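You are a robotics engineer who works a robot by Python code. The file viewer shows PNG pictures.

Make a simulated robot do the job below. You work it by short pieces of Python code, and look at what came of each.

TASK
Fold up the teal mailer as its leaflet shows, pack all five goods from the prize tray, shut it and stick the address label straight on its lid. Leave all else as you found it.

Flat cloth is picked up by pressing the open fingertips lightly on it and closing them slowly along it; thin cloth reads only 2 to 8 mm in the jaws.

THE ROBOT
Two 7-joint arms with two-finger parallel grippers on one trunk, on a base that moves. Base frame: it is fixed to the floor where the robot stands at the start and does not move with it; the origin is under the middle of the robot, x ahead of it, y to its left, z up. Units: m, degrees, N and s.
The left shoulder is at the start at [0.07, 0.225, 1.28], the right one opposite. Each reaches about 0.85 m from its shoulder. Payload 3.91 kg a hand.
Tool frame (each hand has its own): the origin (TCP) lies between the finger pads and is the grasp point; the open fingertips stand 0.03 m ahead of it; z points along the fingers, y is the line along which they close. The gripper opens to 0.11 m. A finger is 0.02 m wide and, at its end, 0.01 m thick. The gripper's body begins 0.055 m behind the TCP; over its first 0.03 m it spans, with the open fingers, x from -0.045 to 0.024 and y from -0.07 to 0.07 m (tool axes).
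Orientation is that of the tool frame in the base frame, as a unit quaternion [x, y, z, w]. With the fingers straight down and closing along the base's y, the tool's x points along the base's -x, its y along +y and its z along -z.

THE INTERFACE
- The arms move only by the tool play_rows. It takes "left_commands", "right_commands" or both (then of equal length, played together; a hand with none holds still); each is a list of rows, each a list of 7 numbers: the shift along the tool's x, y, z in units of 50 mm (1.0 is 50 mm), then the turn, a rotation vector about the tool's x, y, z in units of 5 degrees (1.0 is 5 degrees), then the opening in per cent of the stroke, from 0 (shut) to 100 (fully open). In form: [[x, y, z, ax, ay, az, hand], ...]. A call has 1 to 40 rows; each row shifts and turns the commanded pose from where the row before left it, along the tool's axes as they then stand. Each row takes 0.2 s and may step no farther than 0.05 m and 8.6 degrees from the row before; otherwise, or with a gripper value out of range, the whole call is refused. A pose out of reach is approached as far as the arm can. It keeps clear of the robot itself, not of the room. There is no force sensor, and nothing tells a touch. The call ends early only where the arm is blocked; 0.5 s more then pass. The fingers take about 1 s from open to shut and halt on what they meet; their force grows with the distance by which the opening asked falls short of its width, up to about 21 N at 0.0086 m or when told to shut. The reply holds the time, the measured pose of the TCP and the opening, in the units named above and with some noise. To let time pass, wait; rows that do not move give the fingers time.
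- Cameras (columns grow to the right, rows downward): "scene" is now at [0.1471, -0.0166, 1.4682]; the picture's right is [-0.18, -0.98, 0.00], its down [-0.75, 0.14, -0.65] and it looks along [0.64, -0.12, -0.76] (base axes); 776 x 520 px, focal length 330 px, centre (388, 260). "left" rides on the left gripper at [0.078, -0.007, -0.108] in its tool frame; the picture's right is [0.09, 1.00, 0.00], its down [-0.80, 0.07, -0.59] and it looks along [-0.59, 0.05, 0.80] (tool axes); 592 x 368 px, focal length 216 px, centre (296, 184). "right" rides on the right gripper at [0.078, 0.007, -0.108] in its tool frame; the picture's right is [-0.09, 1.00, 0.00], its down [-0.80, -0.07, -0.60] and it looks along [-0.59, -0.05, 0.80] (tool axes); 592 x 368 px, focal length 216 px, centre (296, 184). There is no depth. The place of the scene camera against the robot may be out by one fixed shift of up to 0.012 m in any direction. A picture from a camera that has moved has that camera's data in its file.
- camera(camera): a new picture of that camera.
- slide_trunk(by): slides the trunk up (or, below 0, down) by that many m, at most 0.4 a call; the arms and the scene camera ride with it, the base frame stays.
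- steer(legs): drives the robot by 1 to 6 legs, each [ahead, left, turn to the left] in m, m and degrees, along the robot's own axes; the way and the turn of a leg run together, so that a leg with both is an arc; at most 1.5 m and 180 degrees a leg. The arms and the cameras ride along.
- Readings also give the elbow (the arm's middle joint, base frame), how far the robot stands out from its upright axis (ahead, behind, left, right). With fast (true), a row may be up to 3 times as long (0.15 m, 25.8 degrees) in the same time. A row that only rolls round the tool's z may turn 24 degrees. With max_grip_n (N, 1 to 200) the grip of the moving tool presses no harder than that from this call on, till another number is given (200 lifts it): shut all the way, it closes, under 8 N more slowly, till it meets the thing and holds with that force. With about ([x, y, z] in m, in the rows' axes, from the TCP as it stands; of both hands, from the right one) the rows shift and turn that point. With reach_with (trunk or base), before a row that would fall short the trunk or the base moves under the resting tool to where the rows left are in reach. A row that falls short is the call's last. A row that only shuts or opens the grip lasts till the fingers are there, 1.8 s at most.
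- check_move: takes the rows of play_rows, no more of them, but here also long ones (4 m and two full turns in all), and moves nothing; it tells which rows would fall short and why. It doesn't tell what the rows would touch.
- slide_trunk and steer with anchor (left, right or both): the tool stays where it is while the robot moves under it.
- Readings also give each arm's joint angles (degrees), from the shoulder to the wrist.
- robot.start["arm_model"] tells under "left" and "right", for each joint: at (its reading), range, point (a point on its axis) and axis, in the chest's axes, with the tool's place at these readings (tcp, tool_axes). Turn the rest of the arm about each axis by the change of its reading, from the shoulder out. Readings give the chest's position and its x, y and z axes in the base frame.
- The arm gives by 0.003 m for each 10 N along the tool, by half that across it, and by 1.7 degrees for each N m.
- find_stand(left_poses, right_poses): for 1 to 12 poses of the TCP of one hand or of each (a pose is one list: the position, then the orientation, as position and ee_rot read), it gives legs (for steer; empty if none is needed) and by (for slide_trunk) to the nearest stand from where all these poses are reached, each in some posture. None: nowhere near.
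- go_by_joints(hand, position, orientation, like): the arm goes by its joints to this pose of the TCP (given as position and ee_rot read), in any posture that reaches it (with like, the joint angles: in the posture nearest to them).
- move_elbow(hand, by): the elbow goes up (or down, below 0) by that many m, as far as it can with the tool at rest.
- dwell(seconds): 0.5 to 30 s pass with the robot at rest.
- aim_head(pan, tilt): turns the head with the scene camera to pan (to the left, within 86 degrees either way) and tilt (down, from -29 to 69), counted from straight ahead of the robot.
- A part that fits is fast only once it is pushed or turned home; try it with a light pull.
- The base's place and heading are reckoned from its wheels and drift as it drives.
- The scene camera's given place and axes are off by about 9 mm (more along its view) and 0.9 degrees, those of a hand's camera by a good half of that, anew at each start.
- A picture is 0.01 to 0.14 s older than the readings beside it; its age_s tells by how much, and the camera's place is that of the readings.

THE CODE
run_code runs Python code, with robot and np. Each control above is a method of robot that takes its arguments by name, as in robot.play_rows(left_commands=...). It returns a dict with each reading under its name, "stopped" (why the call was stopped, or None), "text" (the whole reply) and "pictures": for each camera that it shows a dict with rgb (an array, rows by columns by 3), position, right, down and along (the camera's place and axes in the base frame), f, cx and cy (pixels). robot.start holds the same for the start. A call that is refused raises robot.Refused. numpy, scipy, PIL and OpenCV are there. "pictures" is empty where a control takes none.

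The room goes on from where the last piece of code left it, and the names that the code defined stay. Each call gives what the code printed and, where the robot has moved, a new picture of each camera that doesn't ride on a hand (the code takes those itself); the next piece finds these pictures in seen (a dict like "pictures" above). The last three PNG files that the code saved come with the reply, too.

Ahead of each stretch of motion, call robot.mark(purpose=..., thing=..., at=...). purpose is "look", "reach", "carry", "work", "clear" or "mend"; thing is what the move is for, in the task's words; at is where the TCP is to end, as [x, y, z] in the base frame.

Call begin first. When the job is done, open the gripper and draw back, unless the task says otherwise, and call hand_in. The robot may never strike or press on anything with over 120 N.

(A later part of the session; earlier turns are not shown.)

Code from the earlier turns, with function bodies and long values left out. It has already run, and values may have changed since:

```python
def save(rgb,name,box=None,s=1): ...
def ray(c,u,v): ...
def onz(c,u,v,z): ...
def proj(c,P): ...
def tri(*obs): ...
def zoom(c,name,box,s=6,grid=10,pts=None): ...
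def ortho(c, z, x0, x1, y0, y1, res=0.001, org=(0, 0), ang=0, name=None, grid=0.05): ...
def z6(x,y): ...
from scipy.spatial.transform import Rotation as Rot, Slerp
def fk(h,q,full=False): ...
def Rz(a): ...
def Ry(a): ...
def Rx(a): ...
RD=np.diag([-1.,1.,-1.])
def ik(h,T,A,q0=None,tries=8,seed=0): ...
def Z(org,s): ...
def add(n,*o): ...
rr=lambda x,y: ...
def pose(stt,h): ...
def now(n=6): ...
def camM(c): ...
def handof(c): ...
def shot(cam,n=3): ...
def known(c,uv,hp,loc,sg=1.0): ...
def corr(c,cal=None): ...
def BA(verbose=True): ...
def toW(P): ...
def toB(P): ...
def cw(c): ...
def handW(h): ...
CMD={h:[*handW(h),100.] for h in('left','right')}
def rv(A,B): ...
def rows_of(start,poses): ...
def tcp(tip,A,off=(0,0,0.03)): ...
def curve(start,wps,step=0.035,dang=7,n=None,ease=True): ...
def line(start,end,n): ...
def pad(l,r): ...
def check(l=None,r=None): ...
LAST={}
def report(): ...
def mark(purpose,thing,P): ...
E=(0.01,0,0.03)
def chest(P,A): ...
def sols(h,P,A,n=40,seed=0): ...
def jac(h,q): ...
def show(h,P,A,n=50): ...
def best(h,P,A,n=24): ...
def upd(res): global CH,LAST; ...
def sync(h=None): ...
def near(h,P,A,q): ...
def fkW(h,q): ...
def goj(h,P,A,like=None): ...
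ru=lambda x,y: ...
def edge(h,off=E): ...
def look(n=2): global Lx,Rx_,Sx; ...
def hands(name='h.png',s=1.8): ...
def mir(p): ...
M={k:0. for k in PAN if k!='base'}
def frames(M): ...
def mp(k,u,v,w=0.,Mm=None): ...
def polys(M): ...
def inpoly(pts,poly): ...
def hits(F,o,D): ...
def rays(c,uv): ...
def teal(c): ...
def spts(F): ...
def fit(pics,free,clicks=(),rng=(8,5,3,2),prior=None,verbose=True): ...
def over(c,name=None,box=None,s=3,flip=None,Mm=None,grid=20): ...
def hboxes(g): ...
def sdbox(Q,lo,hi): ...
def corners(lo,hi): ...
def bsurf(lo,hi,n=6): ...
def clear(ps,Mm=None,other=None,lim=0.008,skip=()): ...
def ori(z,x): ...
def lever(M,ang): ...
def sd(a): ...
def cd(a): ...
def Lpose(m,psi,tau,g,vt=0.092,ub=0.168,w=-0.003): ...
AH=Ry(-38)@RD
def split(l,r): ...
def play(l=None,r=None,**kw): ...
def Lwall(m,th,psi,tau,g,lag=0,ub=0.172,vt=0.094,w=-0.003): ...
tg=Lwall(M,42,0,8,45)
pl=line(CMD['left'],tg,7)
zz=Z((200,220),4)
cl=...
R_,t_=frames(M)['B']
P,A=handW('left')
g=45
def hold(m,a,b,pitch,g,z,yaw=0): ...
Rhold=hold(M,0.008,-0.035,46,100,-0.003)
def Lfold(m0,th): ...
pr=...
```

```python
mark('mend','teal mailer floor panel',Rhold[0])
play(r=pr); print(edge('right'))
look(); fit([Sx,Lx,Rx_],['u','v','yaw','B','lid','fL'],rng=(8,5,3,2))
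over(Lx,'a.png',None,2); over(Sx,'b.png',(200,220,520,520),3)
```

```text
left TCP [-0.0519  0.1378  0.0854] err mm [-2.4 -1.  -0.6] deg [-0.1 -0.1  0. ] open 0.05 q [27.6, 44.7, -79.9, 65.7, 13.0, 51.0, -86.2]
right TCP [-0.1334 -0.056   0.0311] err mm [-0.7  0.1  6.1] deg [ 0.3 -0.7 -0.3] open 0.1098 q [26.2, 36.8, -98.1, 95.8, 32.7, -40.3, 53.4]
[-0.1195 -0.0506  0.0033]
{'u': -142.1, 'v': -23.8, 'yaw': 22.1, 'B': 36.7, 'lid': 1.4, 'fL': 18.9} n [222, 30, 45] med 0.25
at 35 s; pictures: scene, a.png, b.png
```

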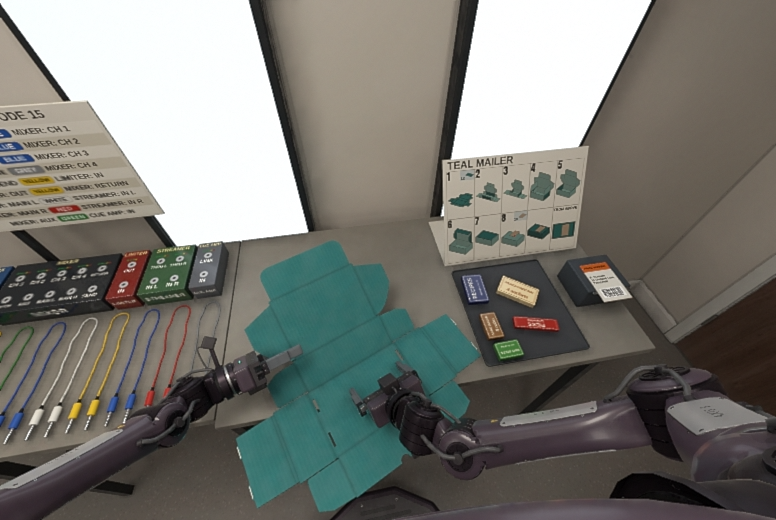

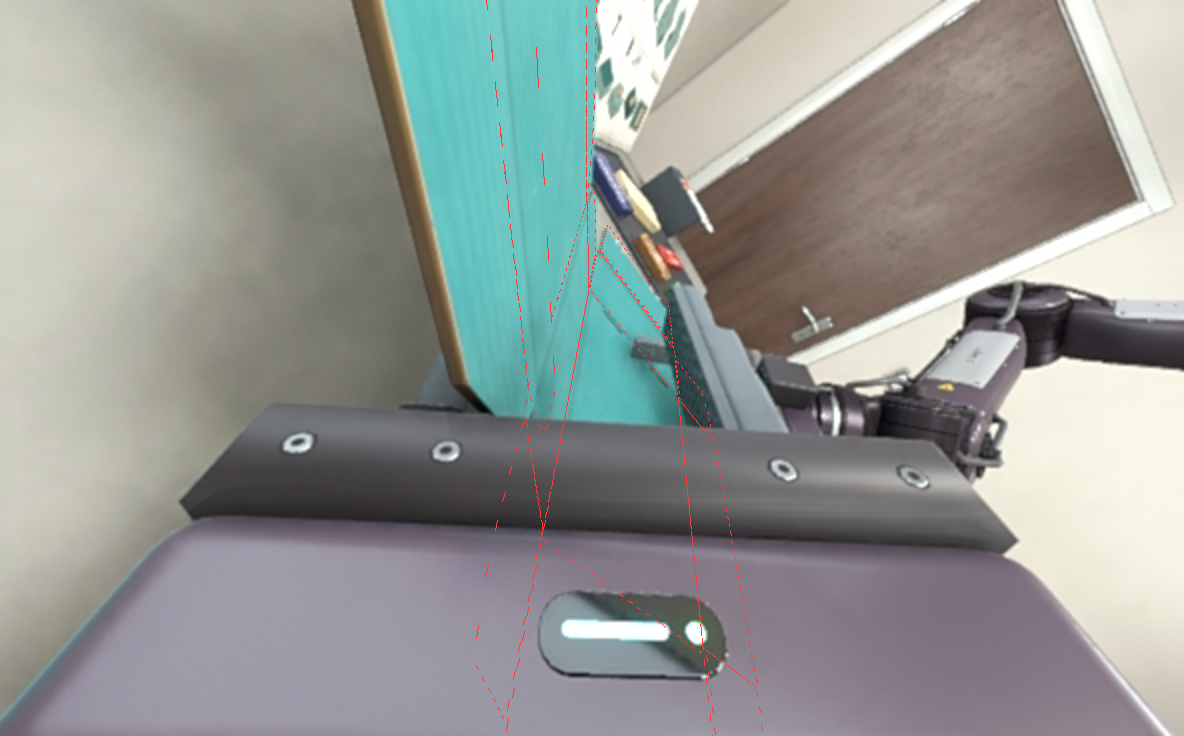

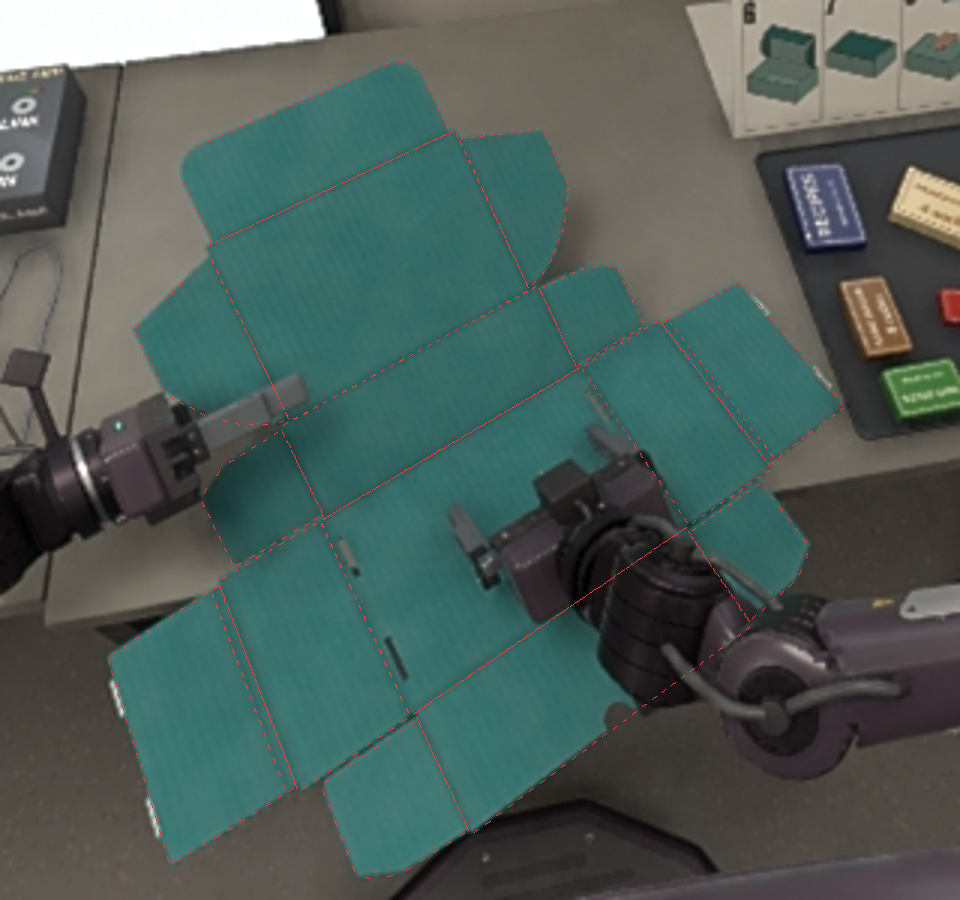

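```python
M.update(fL=5,lid=0)
pl=[Lfold(M,th)[0] for th in np.arange(44,101,5.6)]
mark('work','teal mailer back wall',Lfold(M,130)[0][0])
play(l=pl); print(edge('right'))
look(); M.update(B=98); fit([Sx,Rx_],['u','v','yaw','B','lid'],rng=(12,8,5,3,2))
over(Lx,'a.png',None,2); over(Sx,'b.png',(200,220,520,520),3)
```

```text
left TCP [-0.1474  0.1045  0.0959] err mm [-0.2 -0.1  1.8] deg [ 0.  -0.1 -0. ] open 0.0339 q [15.4, 53.4, -85.5, 90.2, 31.9, 28.2, -127.4]
right TCP [-0.1337 -0.0558  0.0311] err mm [-1.1  0.4  6.1] deg [ 0.3 -0.7 -0.3] open 0.1098 q [26.2, 36.7, -98.1, 95.7, 32.8, -40.2, 53.4]
[-0.1197 -0.0503  0.0033]
{'u': -156.5, 'v': -32.3, 'yaw': 29.8, 'B': 77.6, 'lid': 5.1} n [117, 32] med 0.39
at 38 s; pictures: scene, a.png, b.png
```

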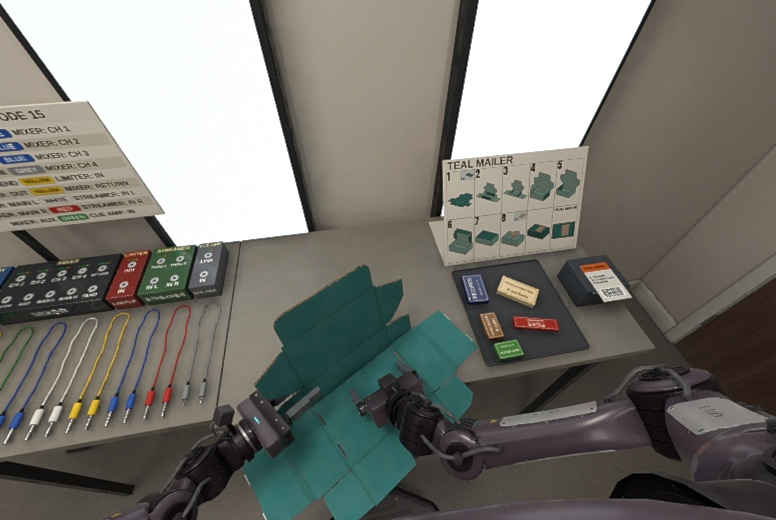

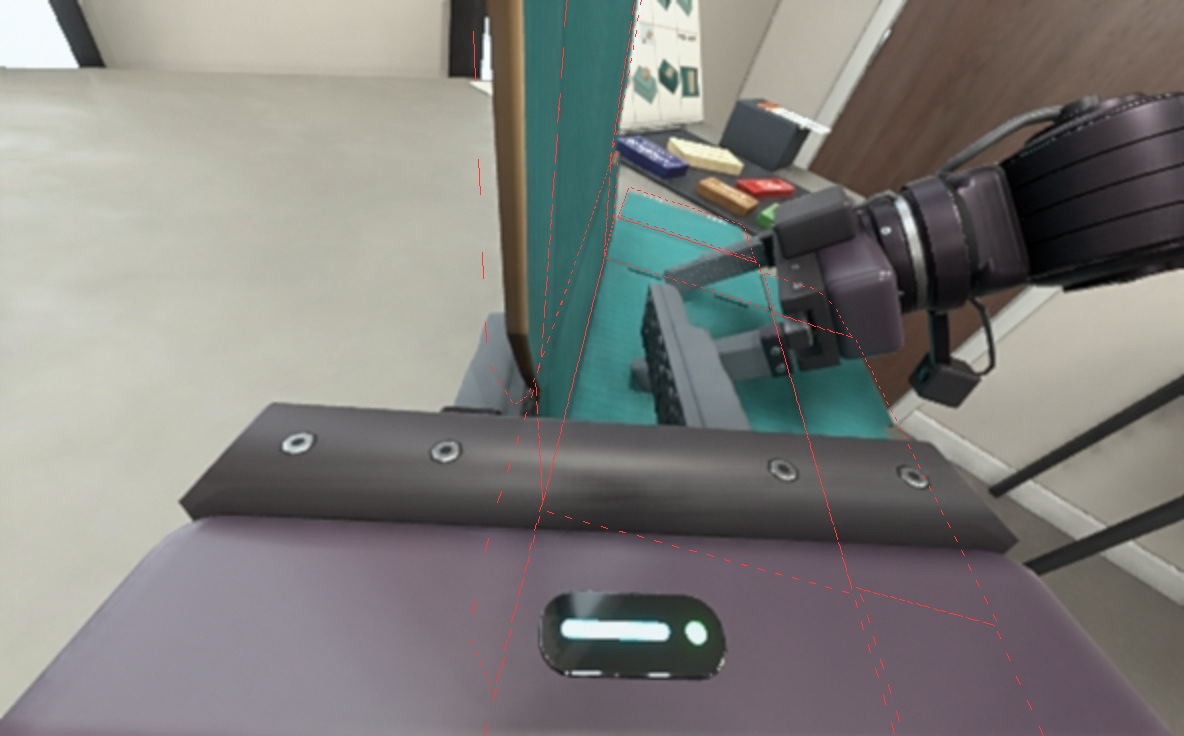

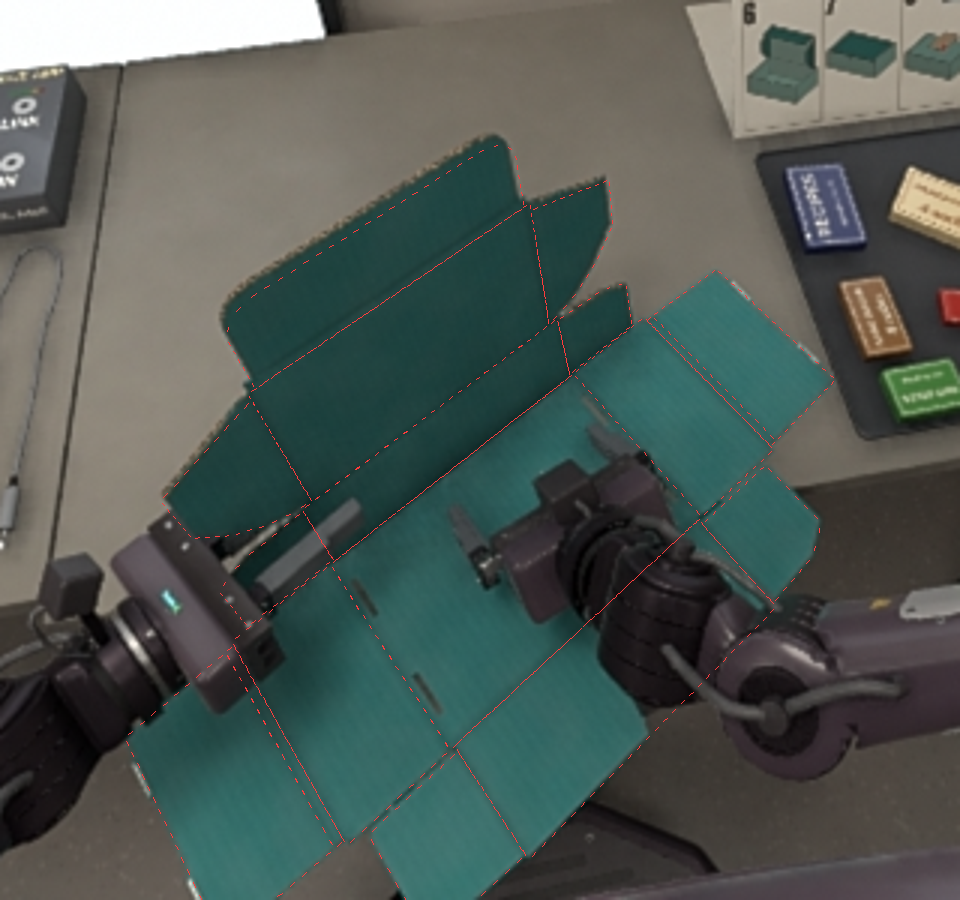

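```python
import time
print(LAST['t'])
old=(Sx,Lx,Rx_); first=LAST['pictures']
print(first.keys())
time.sleep(2); look(3)
for a,b in zip(old,(Sx,Lx,Rx_)): print(np.abs(a['rgb']-b['rgb']).mean(), (np.abs(a['rgb']-b['rgb']).max(-1)>30).sum())
M.update(tuck=0); fit([Sx,Rx_],['u','v','yaw','B','lid','tuck','pitch','roll','z'],rng=(6,4,3,2))
over(Rx_,'a.png',None,2,True); over(Sx,'b.png',(200,220,520,520),4)
for s_ in(1,-1):
    P,A=handW('right'); q=P+A@[0.01,s_*0.06,0.03]; R_,t_=frames(M)['base']; print(q.round(4),(R_.T@(q-t_)).round(4))
R_,t_=frames(M)['B']; P,A=handW('left'); g=CMD['left'][2]; print('finger in wall frame',R_.T@(P+A@[0,-g/100*.055,.03]-t_),R_.T@A[:,2],R_.T@A[:,1])
```

```text
37.9
dict_keys([])
0.5516853081769317 0
4.112629953322888 0
1.256384441506724 0
{'u': -156.1, 'v': -32.4, 'yaw': 29.9, 'B': 78.1, 'lid': 2.5, 'tuck': 0.1, 'pitch': -0.1, 'roll': 0.4, 'z': 1.0} n [188, 33] med 0.25
[-0.1414  0.0056  0.0033] [0.0317 0.0256 0.0022]
[-0.0981 -0.1063  0.0033] [ 0.0134 -0.093   0.0029]
finger in wall frame [ 0.16488123  0.08749438 -0.00154035] [-0.10454744 -0.98528151 -0.13524121] [-0.03479287 -0.13227961  0.99060162]
at 38 s; pictures: a.png, b.png
```

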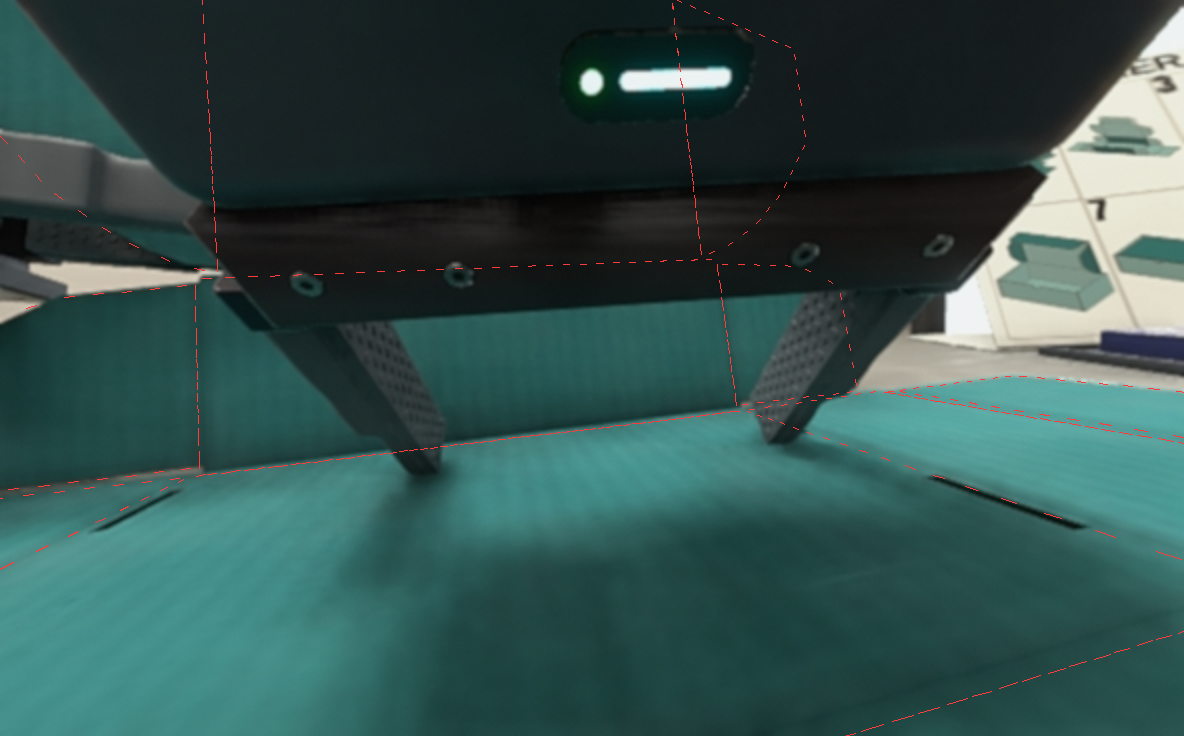

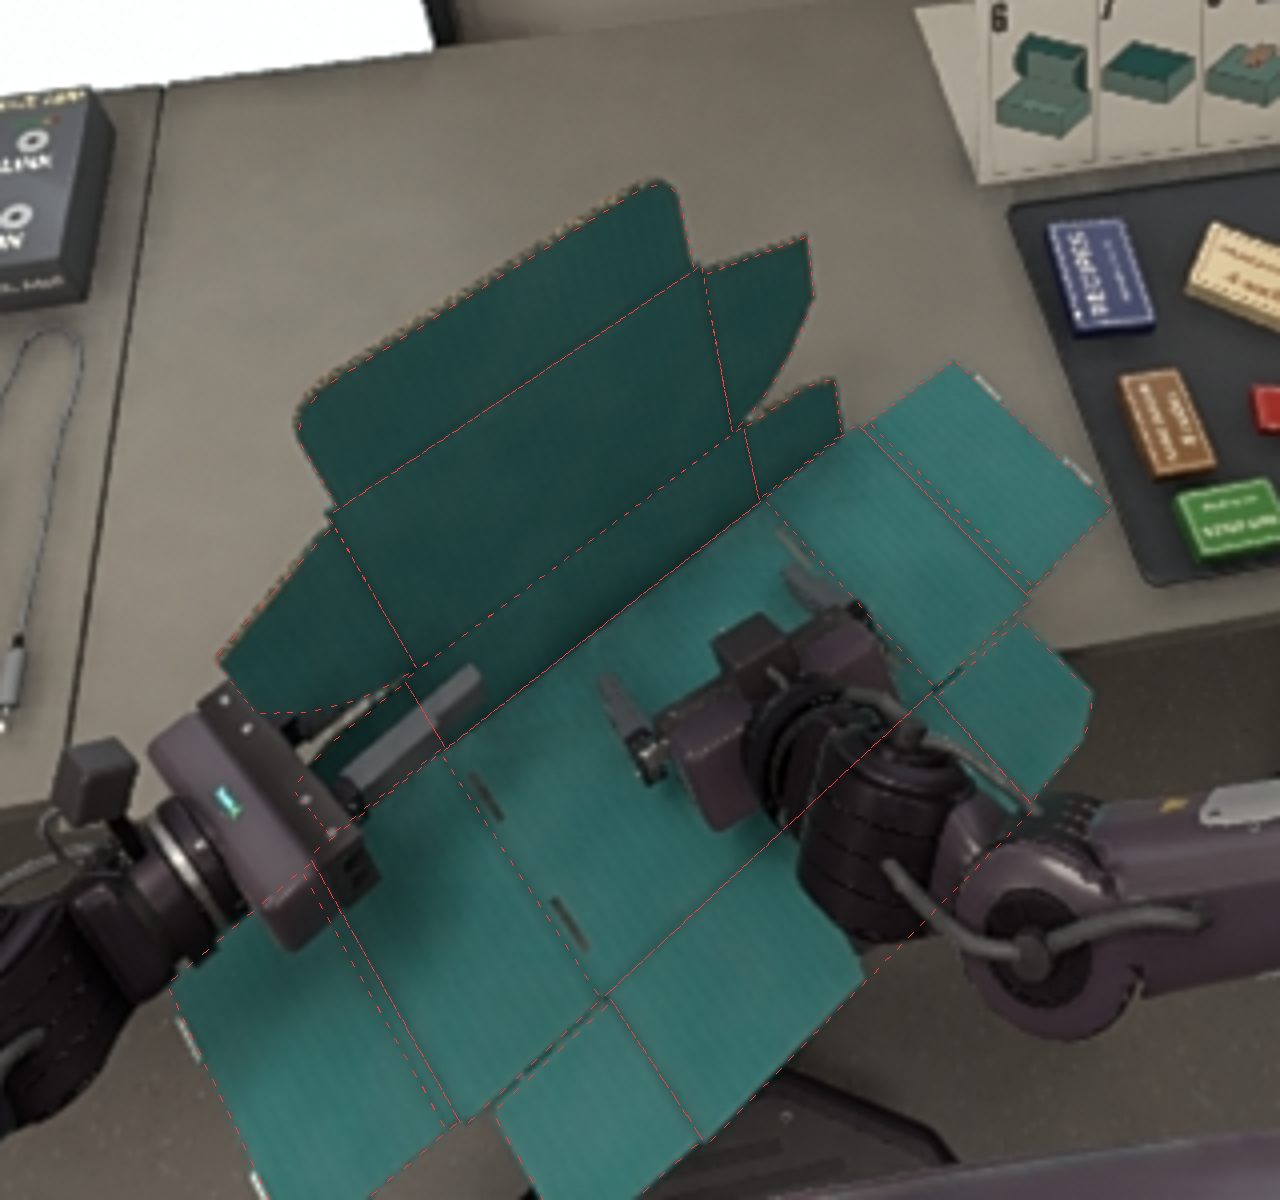

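```python
M.update(pitch=0,roll=0,z=1.5,tuck=0)
pl=[Lwall(M,th,psi,7.8,g,lag,ub=ubv,vt=0.088,w=-0.002) for th,psi,g,lag,ubv in[(74,-6,32,1,.172),(68,-5,35,0,.171),(61,-4,38,0,.171),(54,-3,41,0,.171),(48,-2,44,0,.171),(45,-2,45,0,.171)]]
print(np.round(rows_of(CMD['left'],pl),2)); print([clear(p_,{**M,'B':b,'lid':0},CMD['right'],lim=0.002) for p_,b in zip(pl,(74,68,61,54,48,45))])
mark('mend','teal mailer back wall',pl[-1][0])
play(l=pl); print(LAST['t'])
look(); M.update(B=52,lid=0); fit([Sx,Rx_],['u','v','yaw','B','lid'],rng=(14,8,5,3,2))
over(Lx,'a.png',None,2); over(Sx,'b.png',(200,220,520,520),3)
```

```text
[[ 6.00e-02 -1.10e-01 -1.00e-02 -9.00e-02 -1.00e-02 -1.36e+00  3.20e+01]
 [ 3.00e-02 -1.60e-01  2.00e-02 -1.20e-01  3.00e-02 -9.80e-01  3.50e+01]
 [ 6.00e-02 -2.00e-01  3.00e-02 -1.10e-01  1.00e-02 -1.38e+00  3.80e+01]
 [ 6.00e-02 -2.00e-01  3.00e-02 -9.00e-02  1.00e-02 -1.38e+00  4.10e+01]
 [ 6.00e-02 -1.70e-01  2.00e-02 -5.00e-02  3.00e-02 -1.19e+00  4.40e+01]
 [ 3.00e-02 -9.00e-02  1.00e-02 -2.00e-02 -8.00e-02 -5.90e-01  4.50e+01]]
[[('tip-', 'lid', 0), ('tip-', 'fL', 0), ('fin-', 'fL', -2)], [('tip-', 'lid', 0), ('tip-', 'fL', 0), ('fin-', 'fL', -2)], [('tip-', 'lid', 0), ('tip-', 'fL', 0), ('fin-', 'fL', -2)], [('tip-', 'lid', 0), ('tip-', 'fL', 0), ('fin-', 'fL', -2)], [('tip-', 'lid', 0), ('tip-', 'fL', 0), ('fin-', 'fL', -2)], [('tip-', 'lid', 0), ('tip-', 'fL', 0), ('fin-', 'fL', -2)]]
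left TCP [-0.1071  0.1266  0.0868] err mm [-0.5 -1.6 -0.4] deg [-0.1  0.2  0.1] open 0.0526 q [14.6, 50.9, -76.0, 82.2, 22.8, 36.1, -91.7]
right TCP [-0.1336 -0.056   0.031 ] err mm [-0.9  0.1  6. ] deg [ 0.3 -0.7 -0.3] open 0.1098 q [26.2, 36.7, -98.1, 95.7, 32.8, -40.2, 53.3]
39.9
{'u': -156.6, 'v': -32.2, 'yaw': 29.7, 'B': 45.3, 'lid': 0.6} n [203, 45] med 0.33
at 40 s; pictures: scene, a.png, b.png
```

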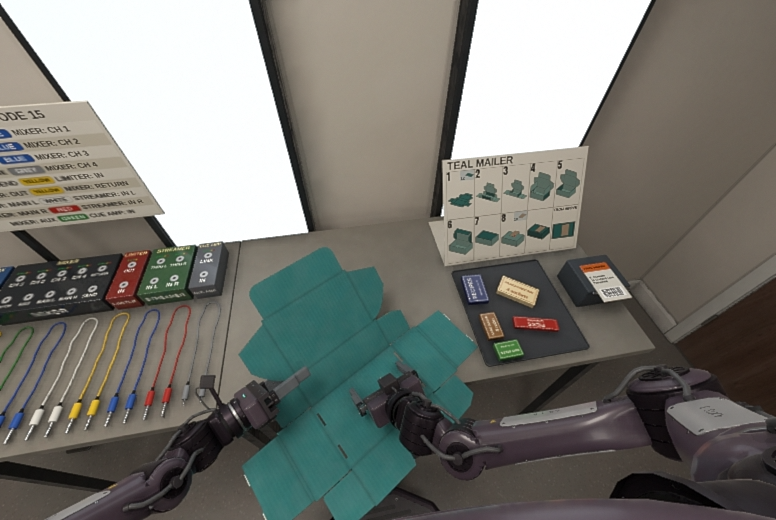

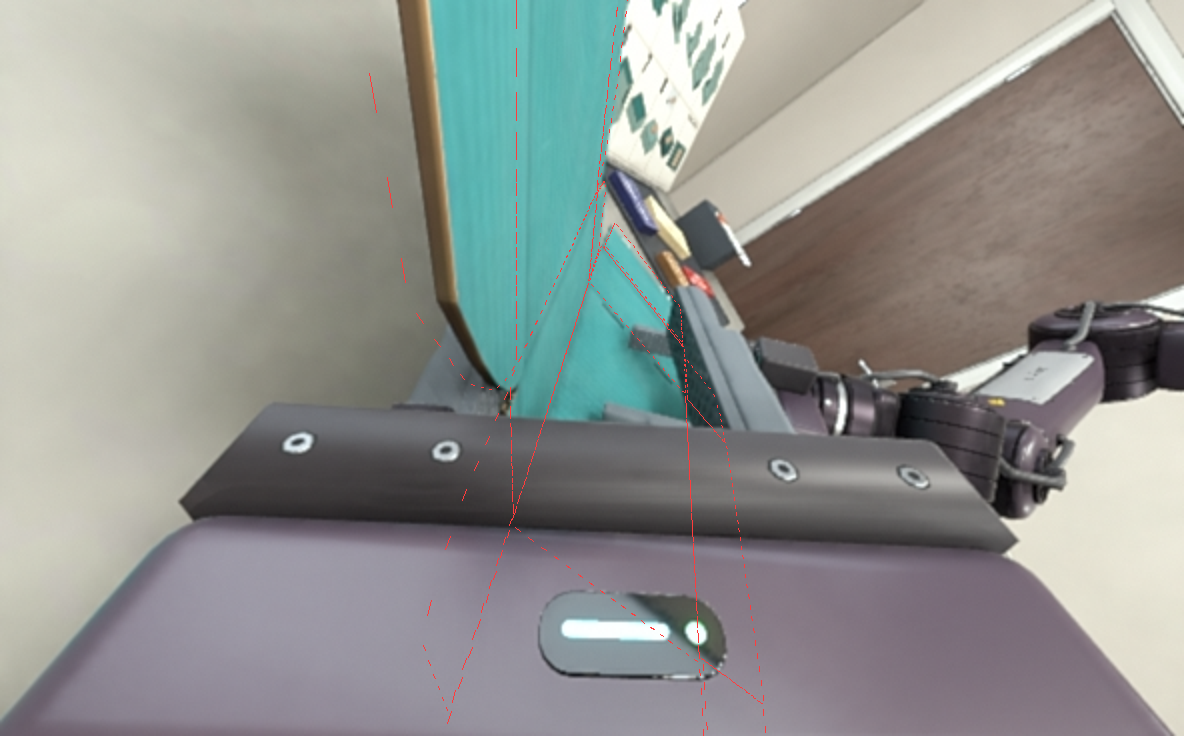

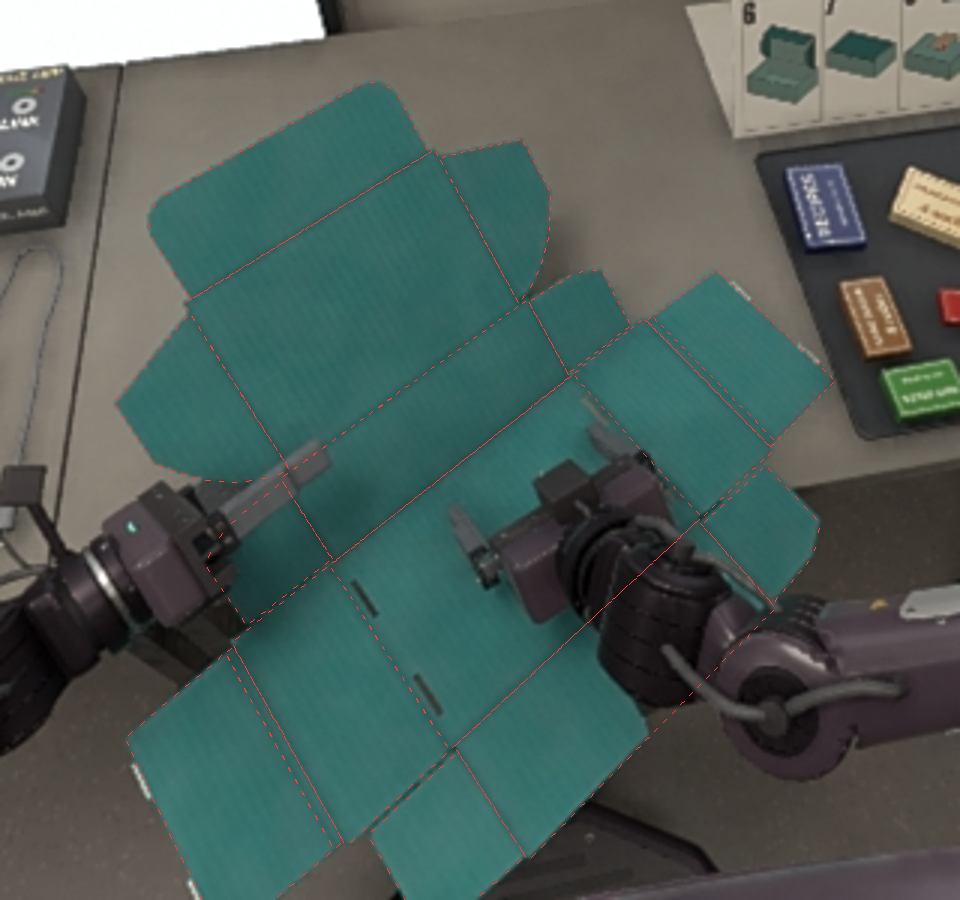

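```python
pl=[Lwall(M,th,-3,tau,g,0,ub=0.170,vt=0.086,w=-0.0015) for th,tau,g in[(46,7,34),(47,6,22),(48,5,11),(49,4,0),(49,4,0),(49,4,0)]]
print(clear(pl[-1],{**M,'B':49,'lid':0},CMD['right'],lim=0.012))
play(l=pl); print(LAST['t'])
look(); fit([Sx,Rx_],['u','v','yaw','B','lid'],rng=(6,4,3,2))
over(Lx,'a.png',None,2); over(Sx,'b.png',(200,220,520,520),3)
M1=dict(M); L1p=list(CMD['left']); R1p=list(CMD['right'])
def rigid(ps,ma,mb,k='base'):
    Ra,ta=frames(ma)[k]; Rb,tb=frames(mb)[k]; return (Rb@Ra.T@(ps[0]-ta)+tb,Rb@Ra.T@ps[1],ps[2])
M2={**M1,'u':-75.,'v':0.,'yaw':0.}
ms=[{**M1,**{k:M1[k]+(M2[k]-M1[k])*t for k in('u','v','yaw')}} for t in (1-np.cos(np.pi*np.arange(1,11)/10))/2]
pl=[rigid(L1p,M1,m) for m in ms]
for m in ms[::3]: print([mp('iR',a,-.281,0,m).round(3) for a in(-.068,.068)],mp('tuck',.369,0,0,m).round(3),mp('fR',.267,-.174,0,m).round(3))
print(check(l=pl))
```

```text
[('tip+', 'B', 4), ('tip-', 'B', 4), ('fin+', 'B', 5), ('fin-', 'B', 5), ('tip+', 'eBL', 9), ('tip-', 'eBL', 9), ('fin+', 'eBL', 8), ('fin-', 'eBL', 8), ('body', 'eBL', 5), ('motor', 'eBL', -7), ('tip+', 'lid', -1), ('tip-', 'lid', 0), ('fin+', 'lid', 2), ('fin-', 'lid', 2), ('tip+', 'fL', 0), ('tip-', 'fL', 0), ('fin+', 'fL', -1), ('fin-', 'fL', 0), ('body', 'fL', 7), ('body', 'table', 12)]
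left TCP [-0.0976  0.1349  0.0706] err mm [-1.  -0.6 -1.2] deg [-0.5  0.3 -0.4] open 0.0031 q [16.9, 46.6, -76.6, 72.3, 22.1, 45.1, -93.4]
right TCP [-0.1337 -0.0562  0.0311] err mm [-1. -0.  6.] deg [ 0.3 -0.7 -0.3] open 0.1098 q [26.2, 36.7, -98.1, 95.7, 32.8, -40.2, 53.3]
41.9
{'u': -156.9, 'v': -32.5, 'yaw': 29.8, 'B': 45.0, 'lid': 4.2} n [206, 34] med 0.31
[array([-0.078, -0.31 ,  0.005]), array([ 0.041, -0.244,  0.005])] [0.082 0.1   0.22 ] [ 0.108 -0.084  0.143]
[array([-0.099, -0.309,  0.005]), array([ 0.029, -0.263,  0.005])] [0.127 0.069 0.22 ] [ 0.122 -0.117  0.143]
[array([-0.129, -0.293,  0.005]), array([ 0.006, -0.279,  0.005])] [0.178 0.022 0.22 ] [ 0.13  -0.158  0.143]
[array([-0.143, -0.281,  0.005]), array([-0.007, -0.281,  0.005])] [0.196 0.    0.22 ] [ 0.13  -0.174  0.143]
left hand would fall short: row 7, 8, 9, 10 (row 7: the arm is stretched; short by 0.011 m and 2.0 degrees; the last pose is in reach with the trunk moved by -0.2 m; with reach_with the robot looks for a place from which the rows are in reach)
at 42 s; pictures: scene, a.png, b.png
```

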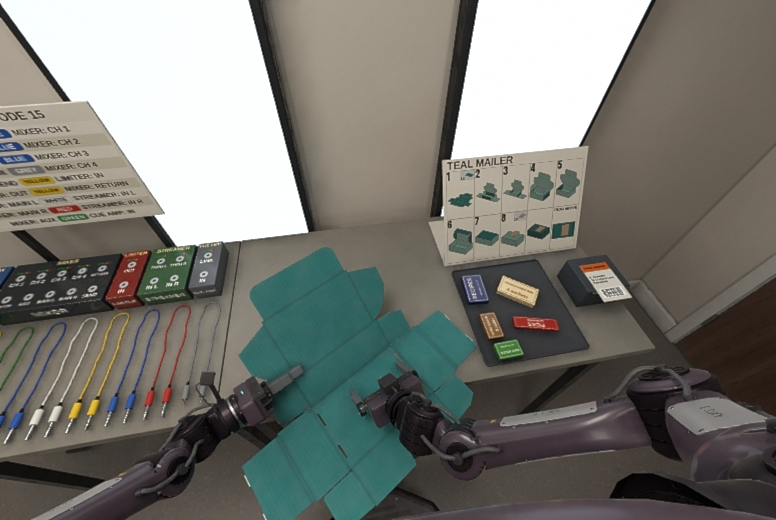

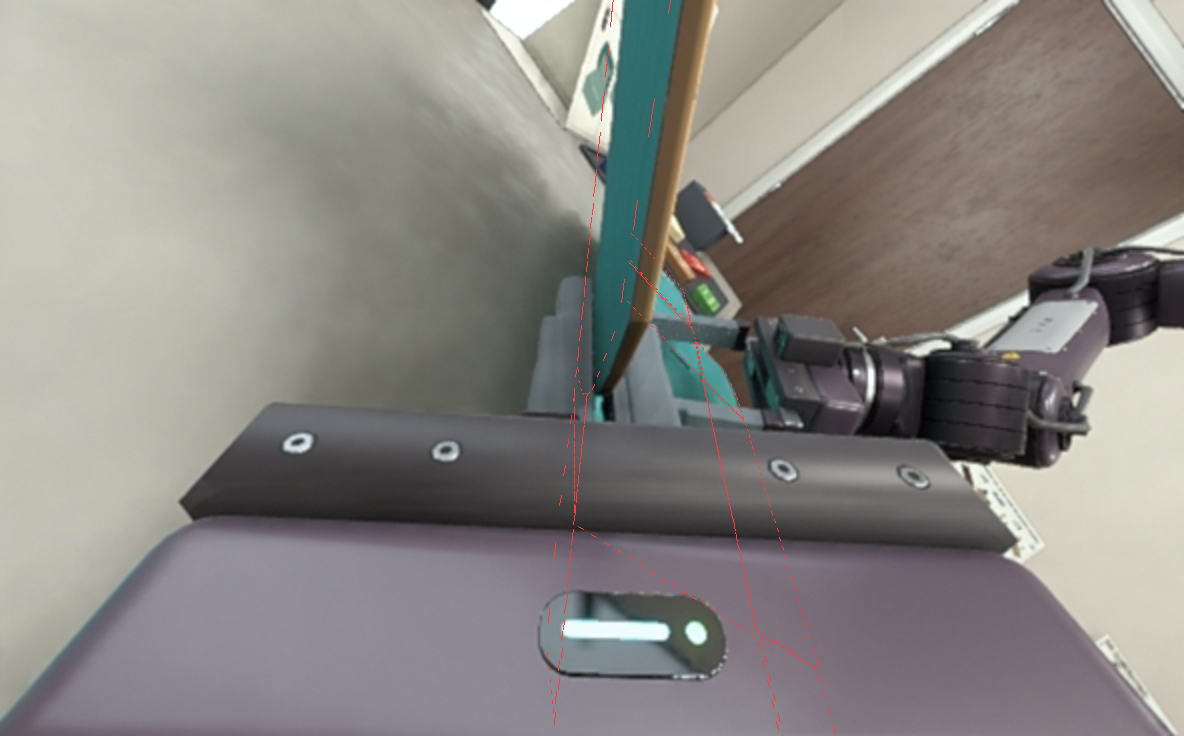

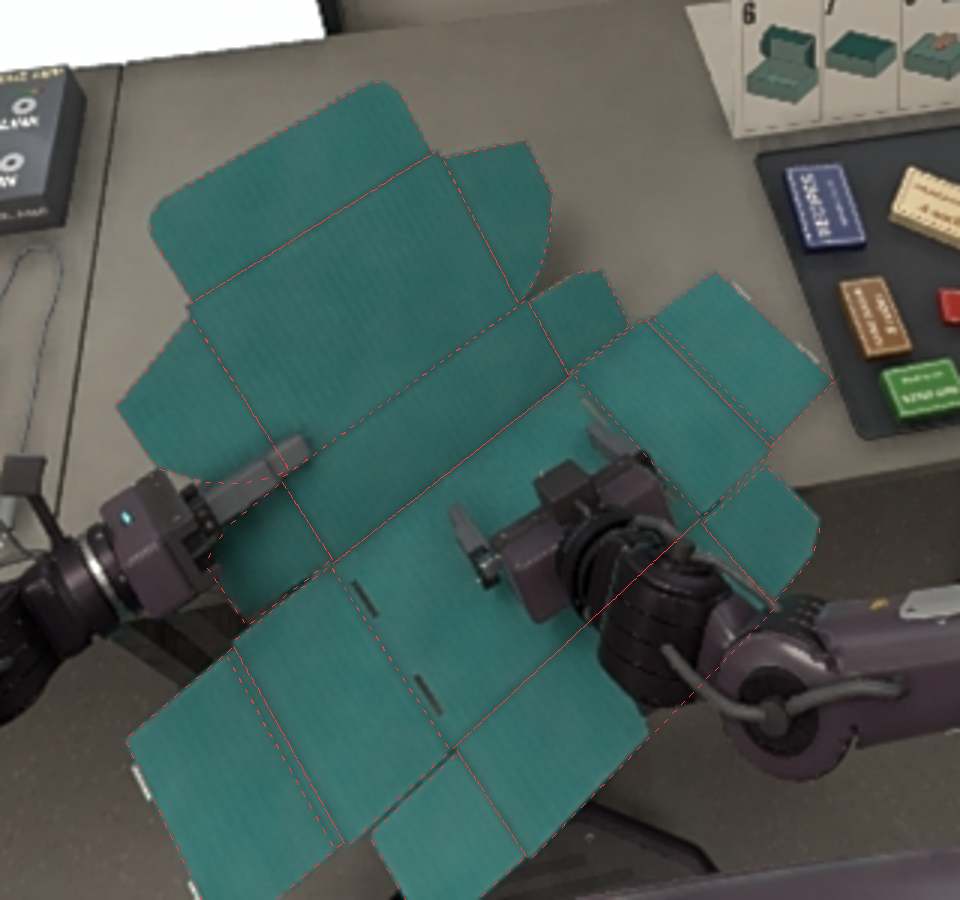

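```python
def turn(ps,axis_tool,deg,about=(0,0,0.018)):
    P,A,g=ps; c=P+A@np.array(about); B_=A@Rot.from_rotvec(np.array(axis_tool,float)*np.radians(deg)).as_matrix(); return (c-B_@np.array(about),B_,g)
Lq=turn(L1p,(1,0,0),-3.2); print((frames(M1)['lid'][0].T@L1p[1][:,2]).round(3),(frames(M1)['lid'][0].T@Lq[1][:,2]).round(3))
M2={**M1,'u':-108.,'v':0.,'yaw':0.}
ts=(1-np.cos(np.pi*np.arange(1,11)/10))/2
ms=[{**M1,'u':M1['u']+(M2['u']-M1['u'])*t,'v':M1['v']+(M2['v']-M1['v'])*min(1,t*1.6),'yaw':M1['yaw']*(1-t)} for t in ts]
pl=[L1p,turn(L1p,(1,0,0),-1.6)]+[rigid(Lq,M1,m) for m in ms]
Rup=(R1p[0]+[0,0,0.0095],R1p[1],100.)
Rfin=hold(M2,-0.002,-0.015,46,100,0.0065)
pr=[(R1p[0]+[0,0,0.005],R1p[1],100.),Rup]+line(Rup,Rfin,1000)
pr=pr[:2]+[pr[1+max(1,int(t*1000))] for t in ts]
Rhold=hold(M2,-0.002,-0.015,46,100,-0.003)
pr+=line(Rfin,Rhold,2)
for m,a,b in list(zip(ms,pl[2:],pr[2:]))[::2]: print([mp('iR',x,-.281,0,m).round(3) for x in(-.068,)],clear(b,m,a,lim=0.002),[c for c in clear(a,m,lim=0.008) if c[1]=='table'])
print(check(l=pl,r=pr))
```

```text
[-0.053 -0.996 -0.068] [-0.053 -0.999 -0.013]
[array([-0.079, -0.31 ,  0.005])] [] []
[array([-0.096, -0.306,  0.005])] [] []
[array([-0.126, -0.295,  0.005])] [] []
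[array([-0.156, -0.287,  0.005])] [] []
[array([-0.174, -0.282,  0.005])] [] []
left hand would fall short: row 9, 10, 11 (row 9: the arm is stretched; short by 0.007 m and 2.0 degrees; the last pose is in reach with the trunk moved by -0.15 m; with reach_with the robot looks for a place from which the rows are in reach)
at 42 s; pictures: scene
```

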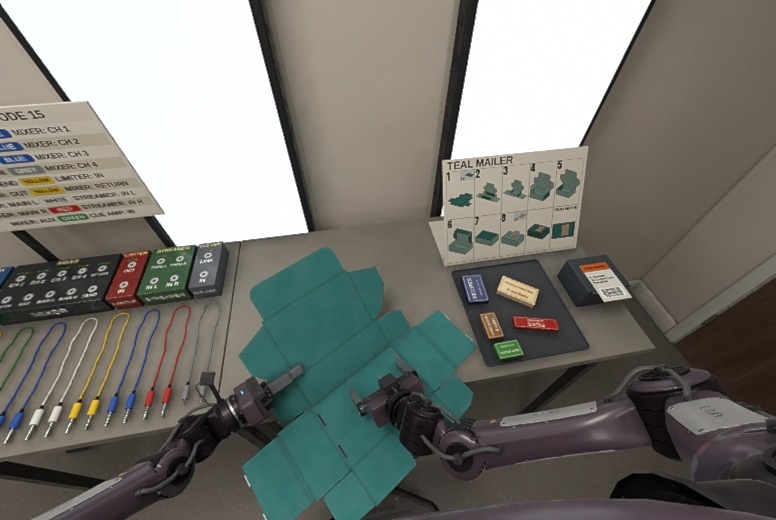

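```python
def carry(M2):
    ms=[{**M1,'u':M1['u']+(M2['u']-M1['u'])*t,'v':M1['v']+(M2['v']-M1['v'])*min(1,t*1.6),'yaw':M1['yaw']+(M2['yaw']-M1['yaw'])*t} for t in ts]
    pl=[L1p,turn(L1p,(1,0,0),-1.6)]+[rigid(Lq,M1,m) for m in ms]
    Rfin=hold(M2,-0.002,-0.015,46,100,0.0065); seg=line(Rup,Rfin,1000)
    pr=[(R1p[0]+[0,0,0.005],R1p[1],100.),Rup]+[seg[max(0,int(t*1000)-1)] for t in ts]
    Rhold=hold(M2,-0.002,-0.015,46,100,-0.003)
    return pl,pr+line(Rfin,Rhold,2)
for yaw in(5,8,11):
    M2={**M1,'u':-110.,'v':0.,'yaw':float(yaw)}
    pl,pr=carry(M2); fold=[rigid(Lq,M1,{**M2,'B':th},'B') for th in range(50,131,8)]
    print(yaw,check(l=pl+[pl[-1]]*2+fold,r=pr))
for th in(90,110,120,130,135):
    m={**M2,'B':th}; print(th,[c for c in clear(rigid(Lq,M1,m,'B'),m,pr[-1],lim=0.012) if c[1] not in('lid','fL','B','eBL')],clear(pr[-1],m,lim=0.008,skip=['base']))
```

```text
5 left hand would fall short: row 10, 11 (row 10: the arm is stretched; short by 0.005 m and 1.0 degrees; another posture of the arm reaches the last pose; with reach_with the robot looks for a place from which the rows are in reach)
8 left hand would fall short: row 11 (row 11: joint 4 at its end (1 is at the shoulder); short by 0.004 m and 1.0 degrees; another posture of the arm reaches the last pose; with reach_with the robot looks for a place from which the rows are in reach)
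11 every row is in reach
90 [] [('tip+', 'table', -4), ('tip-', 'table', -4)]
110 [] [('tip+', 'table', -4), ('tip-', 'table', -4)]
120 [] [('tip+', 'table', -4), ('tip-', 'table', -4)]
130 [('body', 'sL', 4), ('body', 'pL', 4), ('body', 'iL', 4), ('wrist', 'iL', 11)] [('tip+', 'table', -4), ('tip-', 'table', -4)]
135 [('body', 'sL', -3), ('body', 'pL', -3), ('body', 'iL', -3), ('wrist', 'iL', 5), ('wrist', 'table', 6)] [('motor', 'lid', -5), ('wrist', 'lid', -2), ('wrist', 'tuck', -6), ('tip+', 'table', -4), ('tip-', 'table', -4)]
at 42 s; pictures: scene
```

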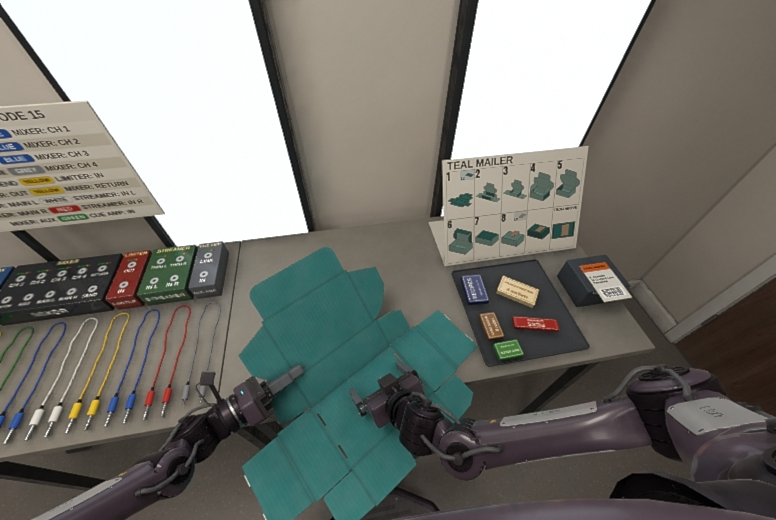

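```python
M2={**M1,'u':-110.,'v':0.,'yaw':11.}
pl,pr=carry(M2)
mark('mend','teal mailer',pl[-1][0])
play(l=pl,r=pr); print(edge('right'))
look(); M.update(M2); fit([Sx,Rx_],['u','v','yaw','B','lid'],rng=(12,8,5,3,2))
over(Lx,'a.png',None,2); over(Sx,'b.png',(200,220,520,520),3)
```

```text
left TCP [0.0047 0.1368 0.0685] err mm [ 2.7 -3.  -2.7] deg [ 1.6  1.1 -0.4] open 0.0026 q [40.2, 20.4, -87.2, 20.2, 5.7, 81.1, -91.1]
right TCP [-0.1221 -0.0195  0.0334] err mm [ 1.3 -1.6  8.4] deg [ 0.4 -0.8  0. ] open 0.1099 q [24.1, 25.8, -96.3, 89.3, 41.4, -49.5, 51.7]
[-0.1074 -0.0165  0.0056]
{'u': -114.1, 'v': -3.9, 'yaw': 11.4, 'B': 43.3, 'lid': 0.9} n [224, 21] med 0.46
at 45 s; pictures: scene, a.png, b.png
```

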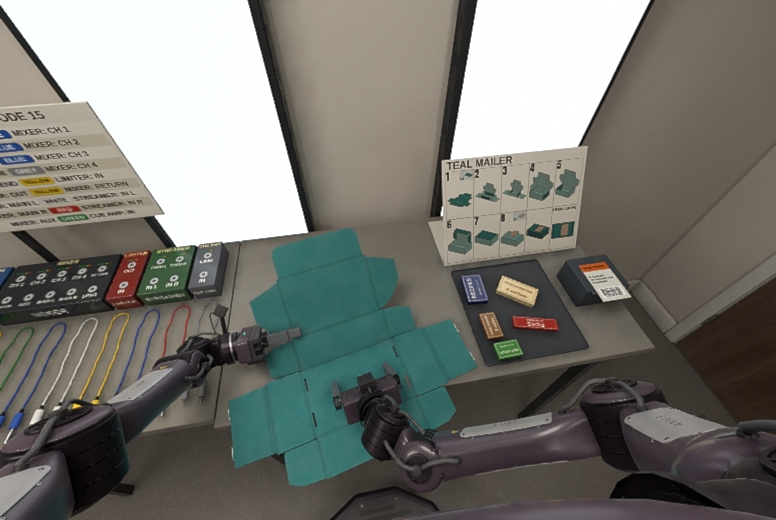

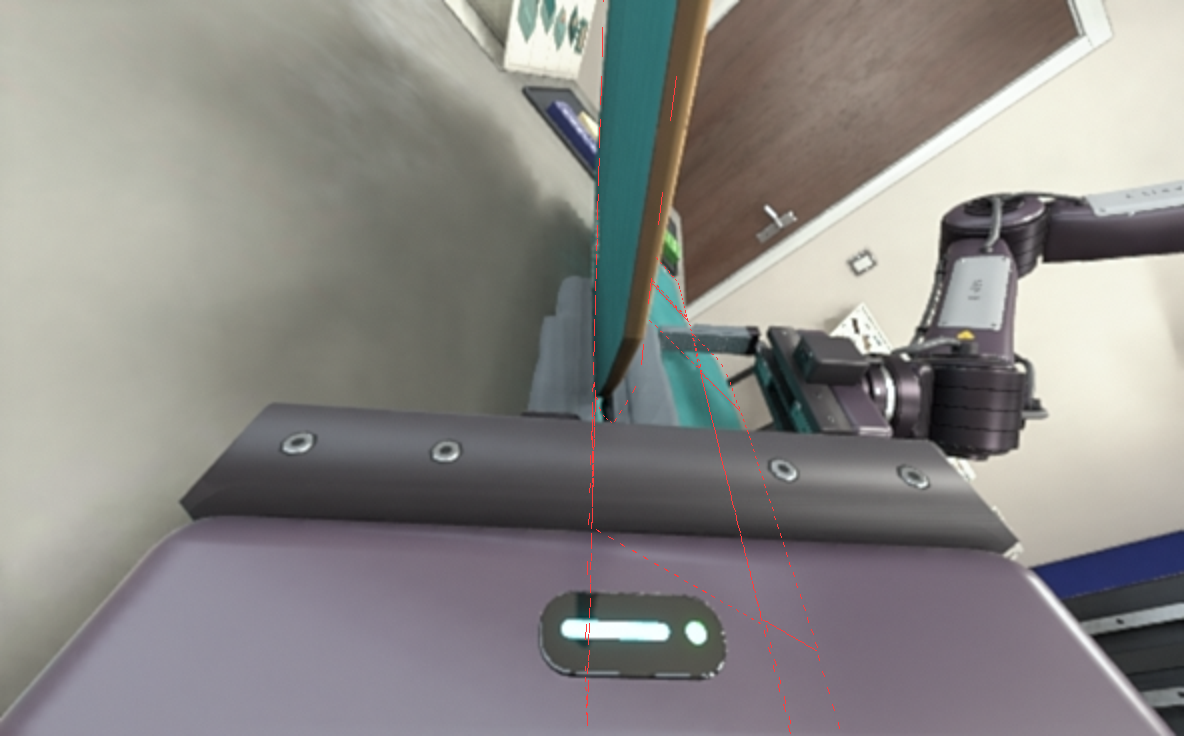

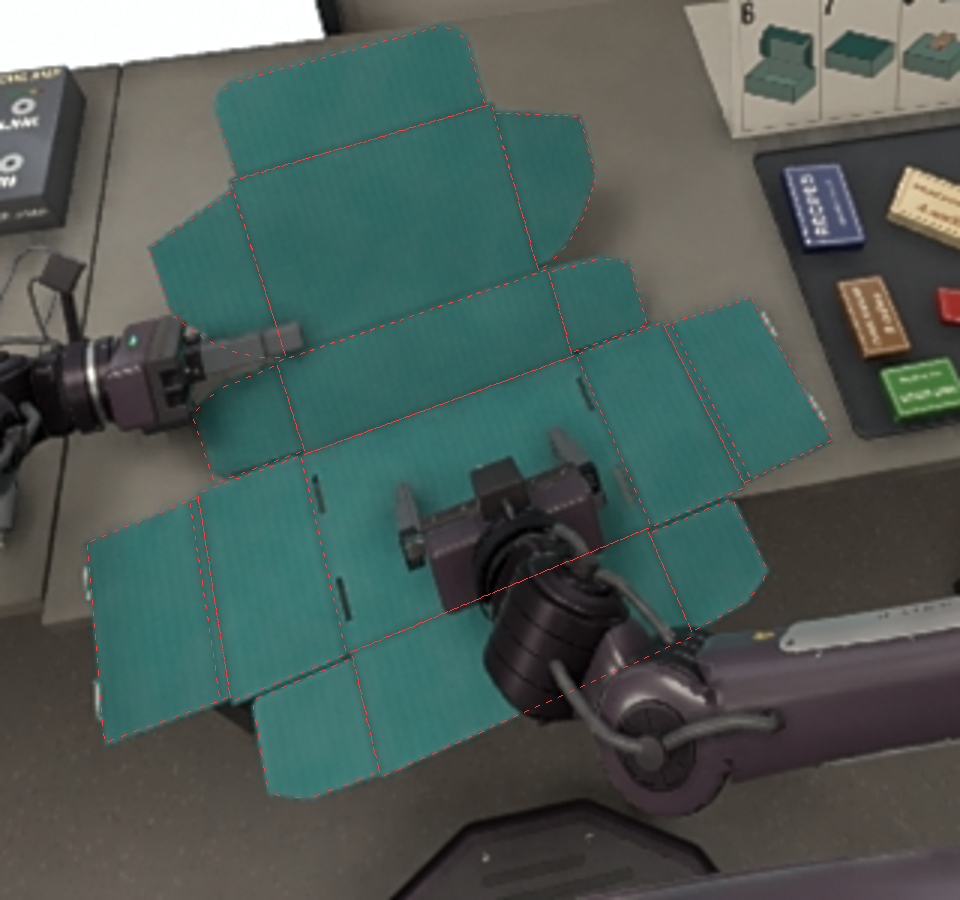

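```python
fit([Sx,Rx_],['u','v','z','pitch','roll','yaw','B','lid','sL','sR','F'],rng=(5,4,3,2))
def relto(k,h,m=None):
    R_,t_=frames(m or M)[k]; P,A=handW(h); return R_.T@(P-t_),R_.T@A
p_,a_=relto('lid','left'); print(p_.round(4),a_.round(3))
R_,t_=frames(M1)['lid']; print((R_.T@(Lq[0]-t_)).round(4),(R_.T@Lq[1]).round(3))
print([mp('base',a,b).round(4) for a in(-.075,.075) for b in(-.11,.11)])
over(Rx_,'a.png',None,2,True)
```

```text
{'u': -115.8, 'v': -4.5, 'z': 5.1, 'pitch': 1.4, 'roll': 0.4, 'yaw': 11.7, 'B': 37.5, 'lid': 7.6, 'sL': -0.6, 'sR': 0.6, 'F': 4.0} n [224, 38] med 0.15
[1.691e-01 1.145e-01 1.000e-04] [[ 0.996 -0.029 -0.082]
 [-0.082 -0.015 -0.997]
 [ 0.028  0.999 -0.017]]
[0.1683 0.1158 0.0045] [[ 0.999  0.006 -0.053]
 [-0.053 -0.013 -0.999]
 [-0.007  1.    -0.013]]
[array([-0.1669, -0.1274,  0.0024]), array([-0.2115,  0.088 ,  0.0041]), array([-0.0201, -0.0971,  0.006 ]), array([-0.0646,  0.1184,  0.0077])]
at 45 s; pictures: a.png
```

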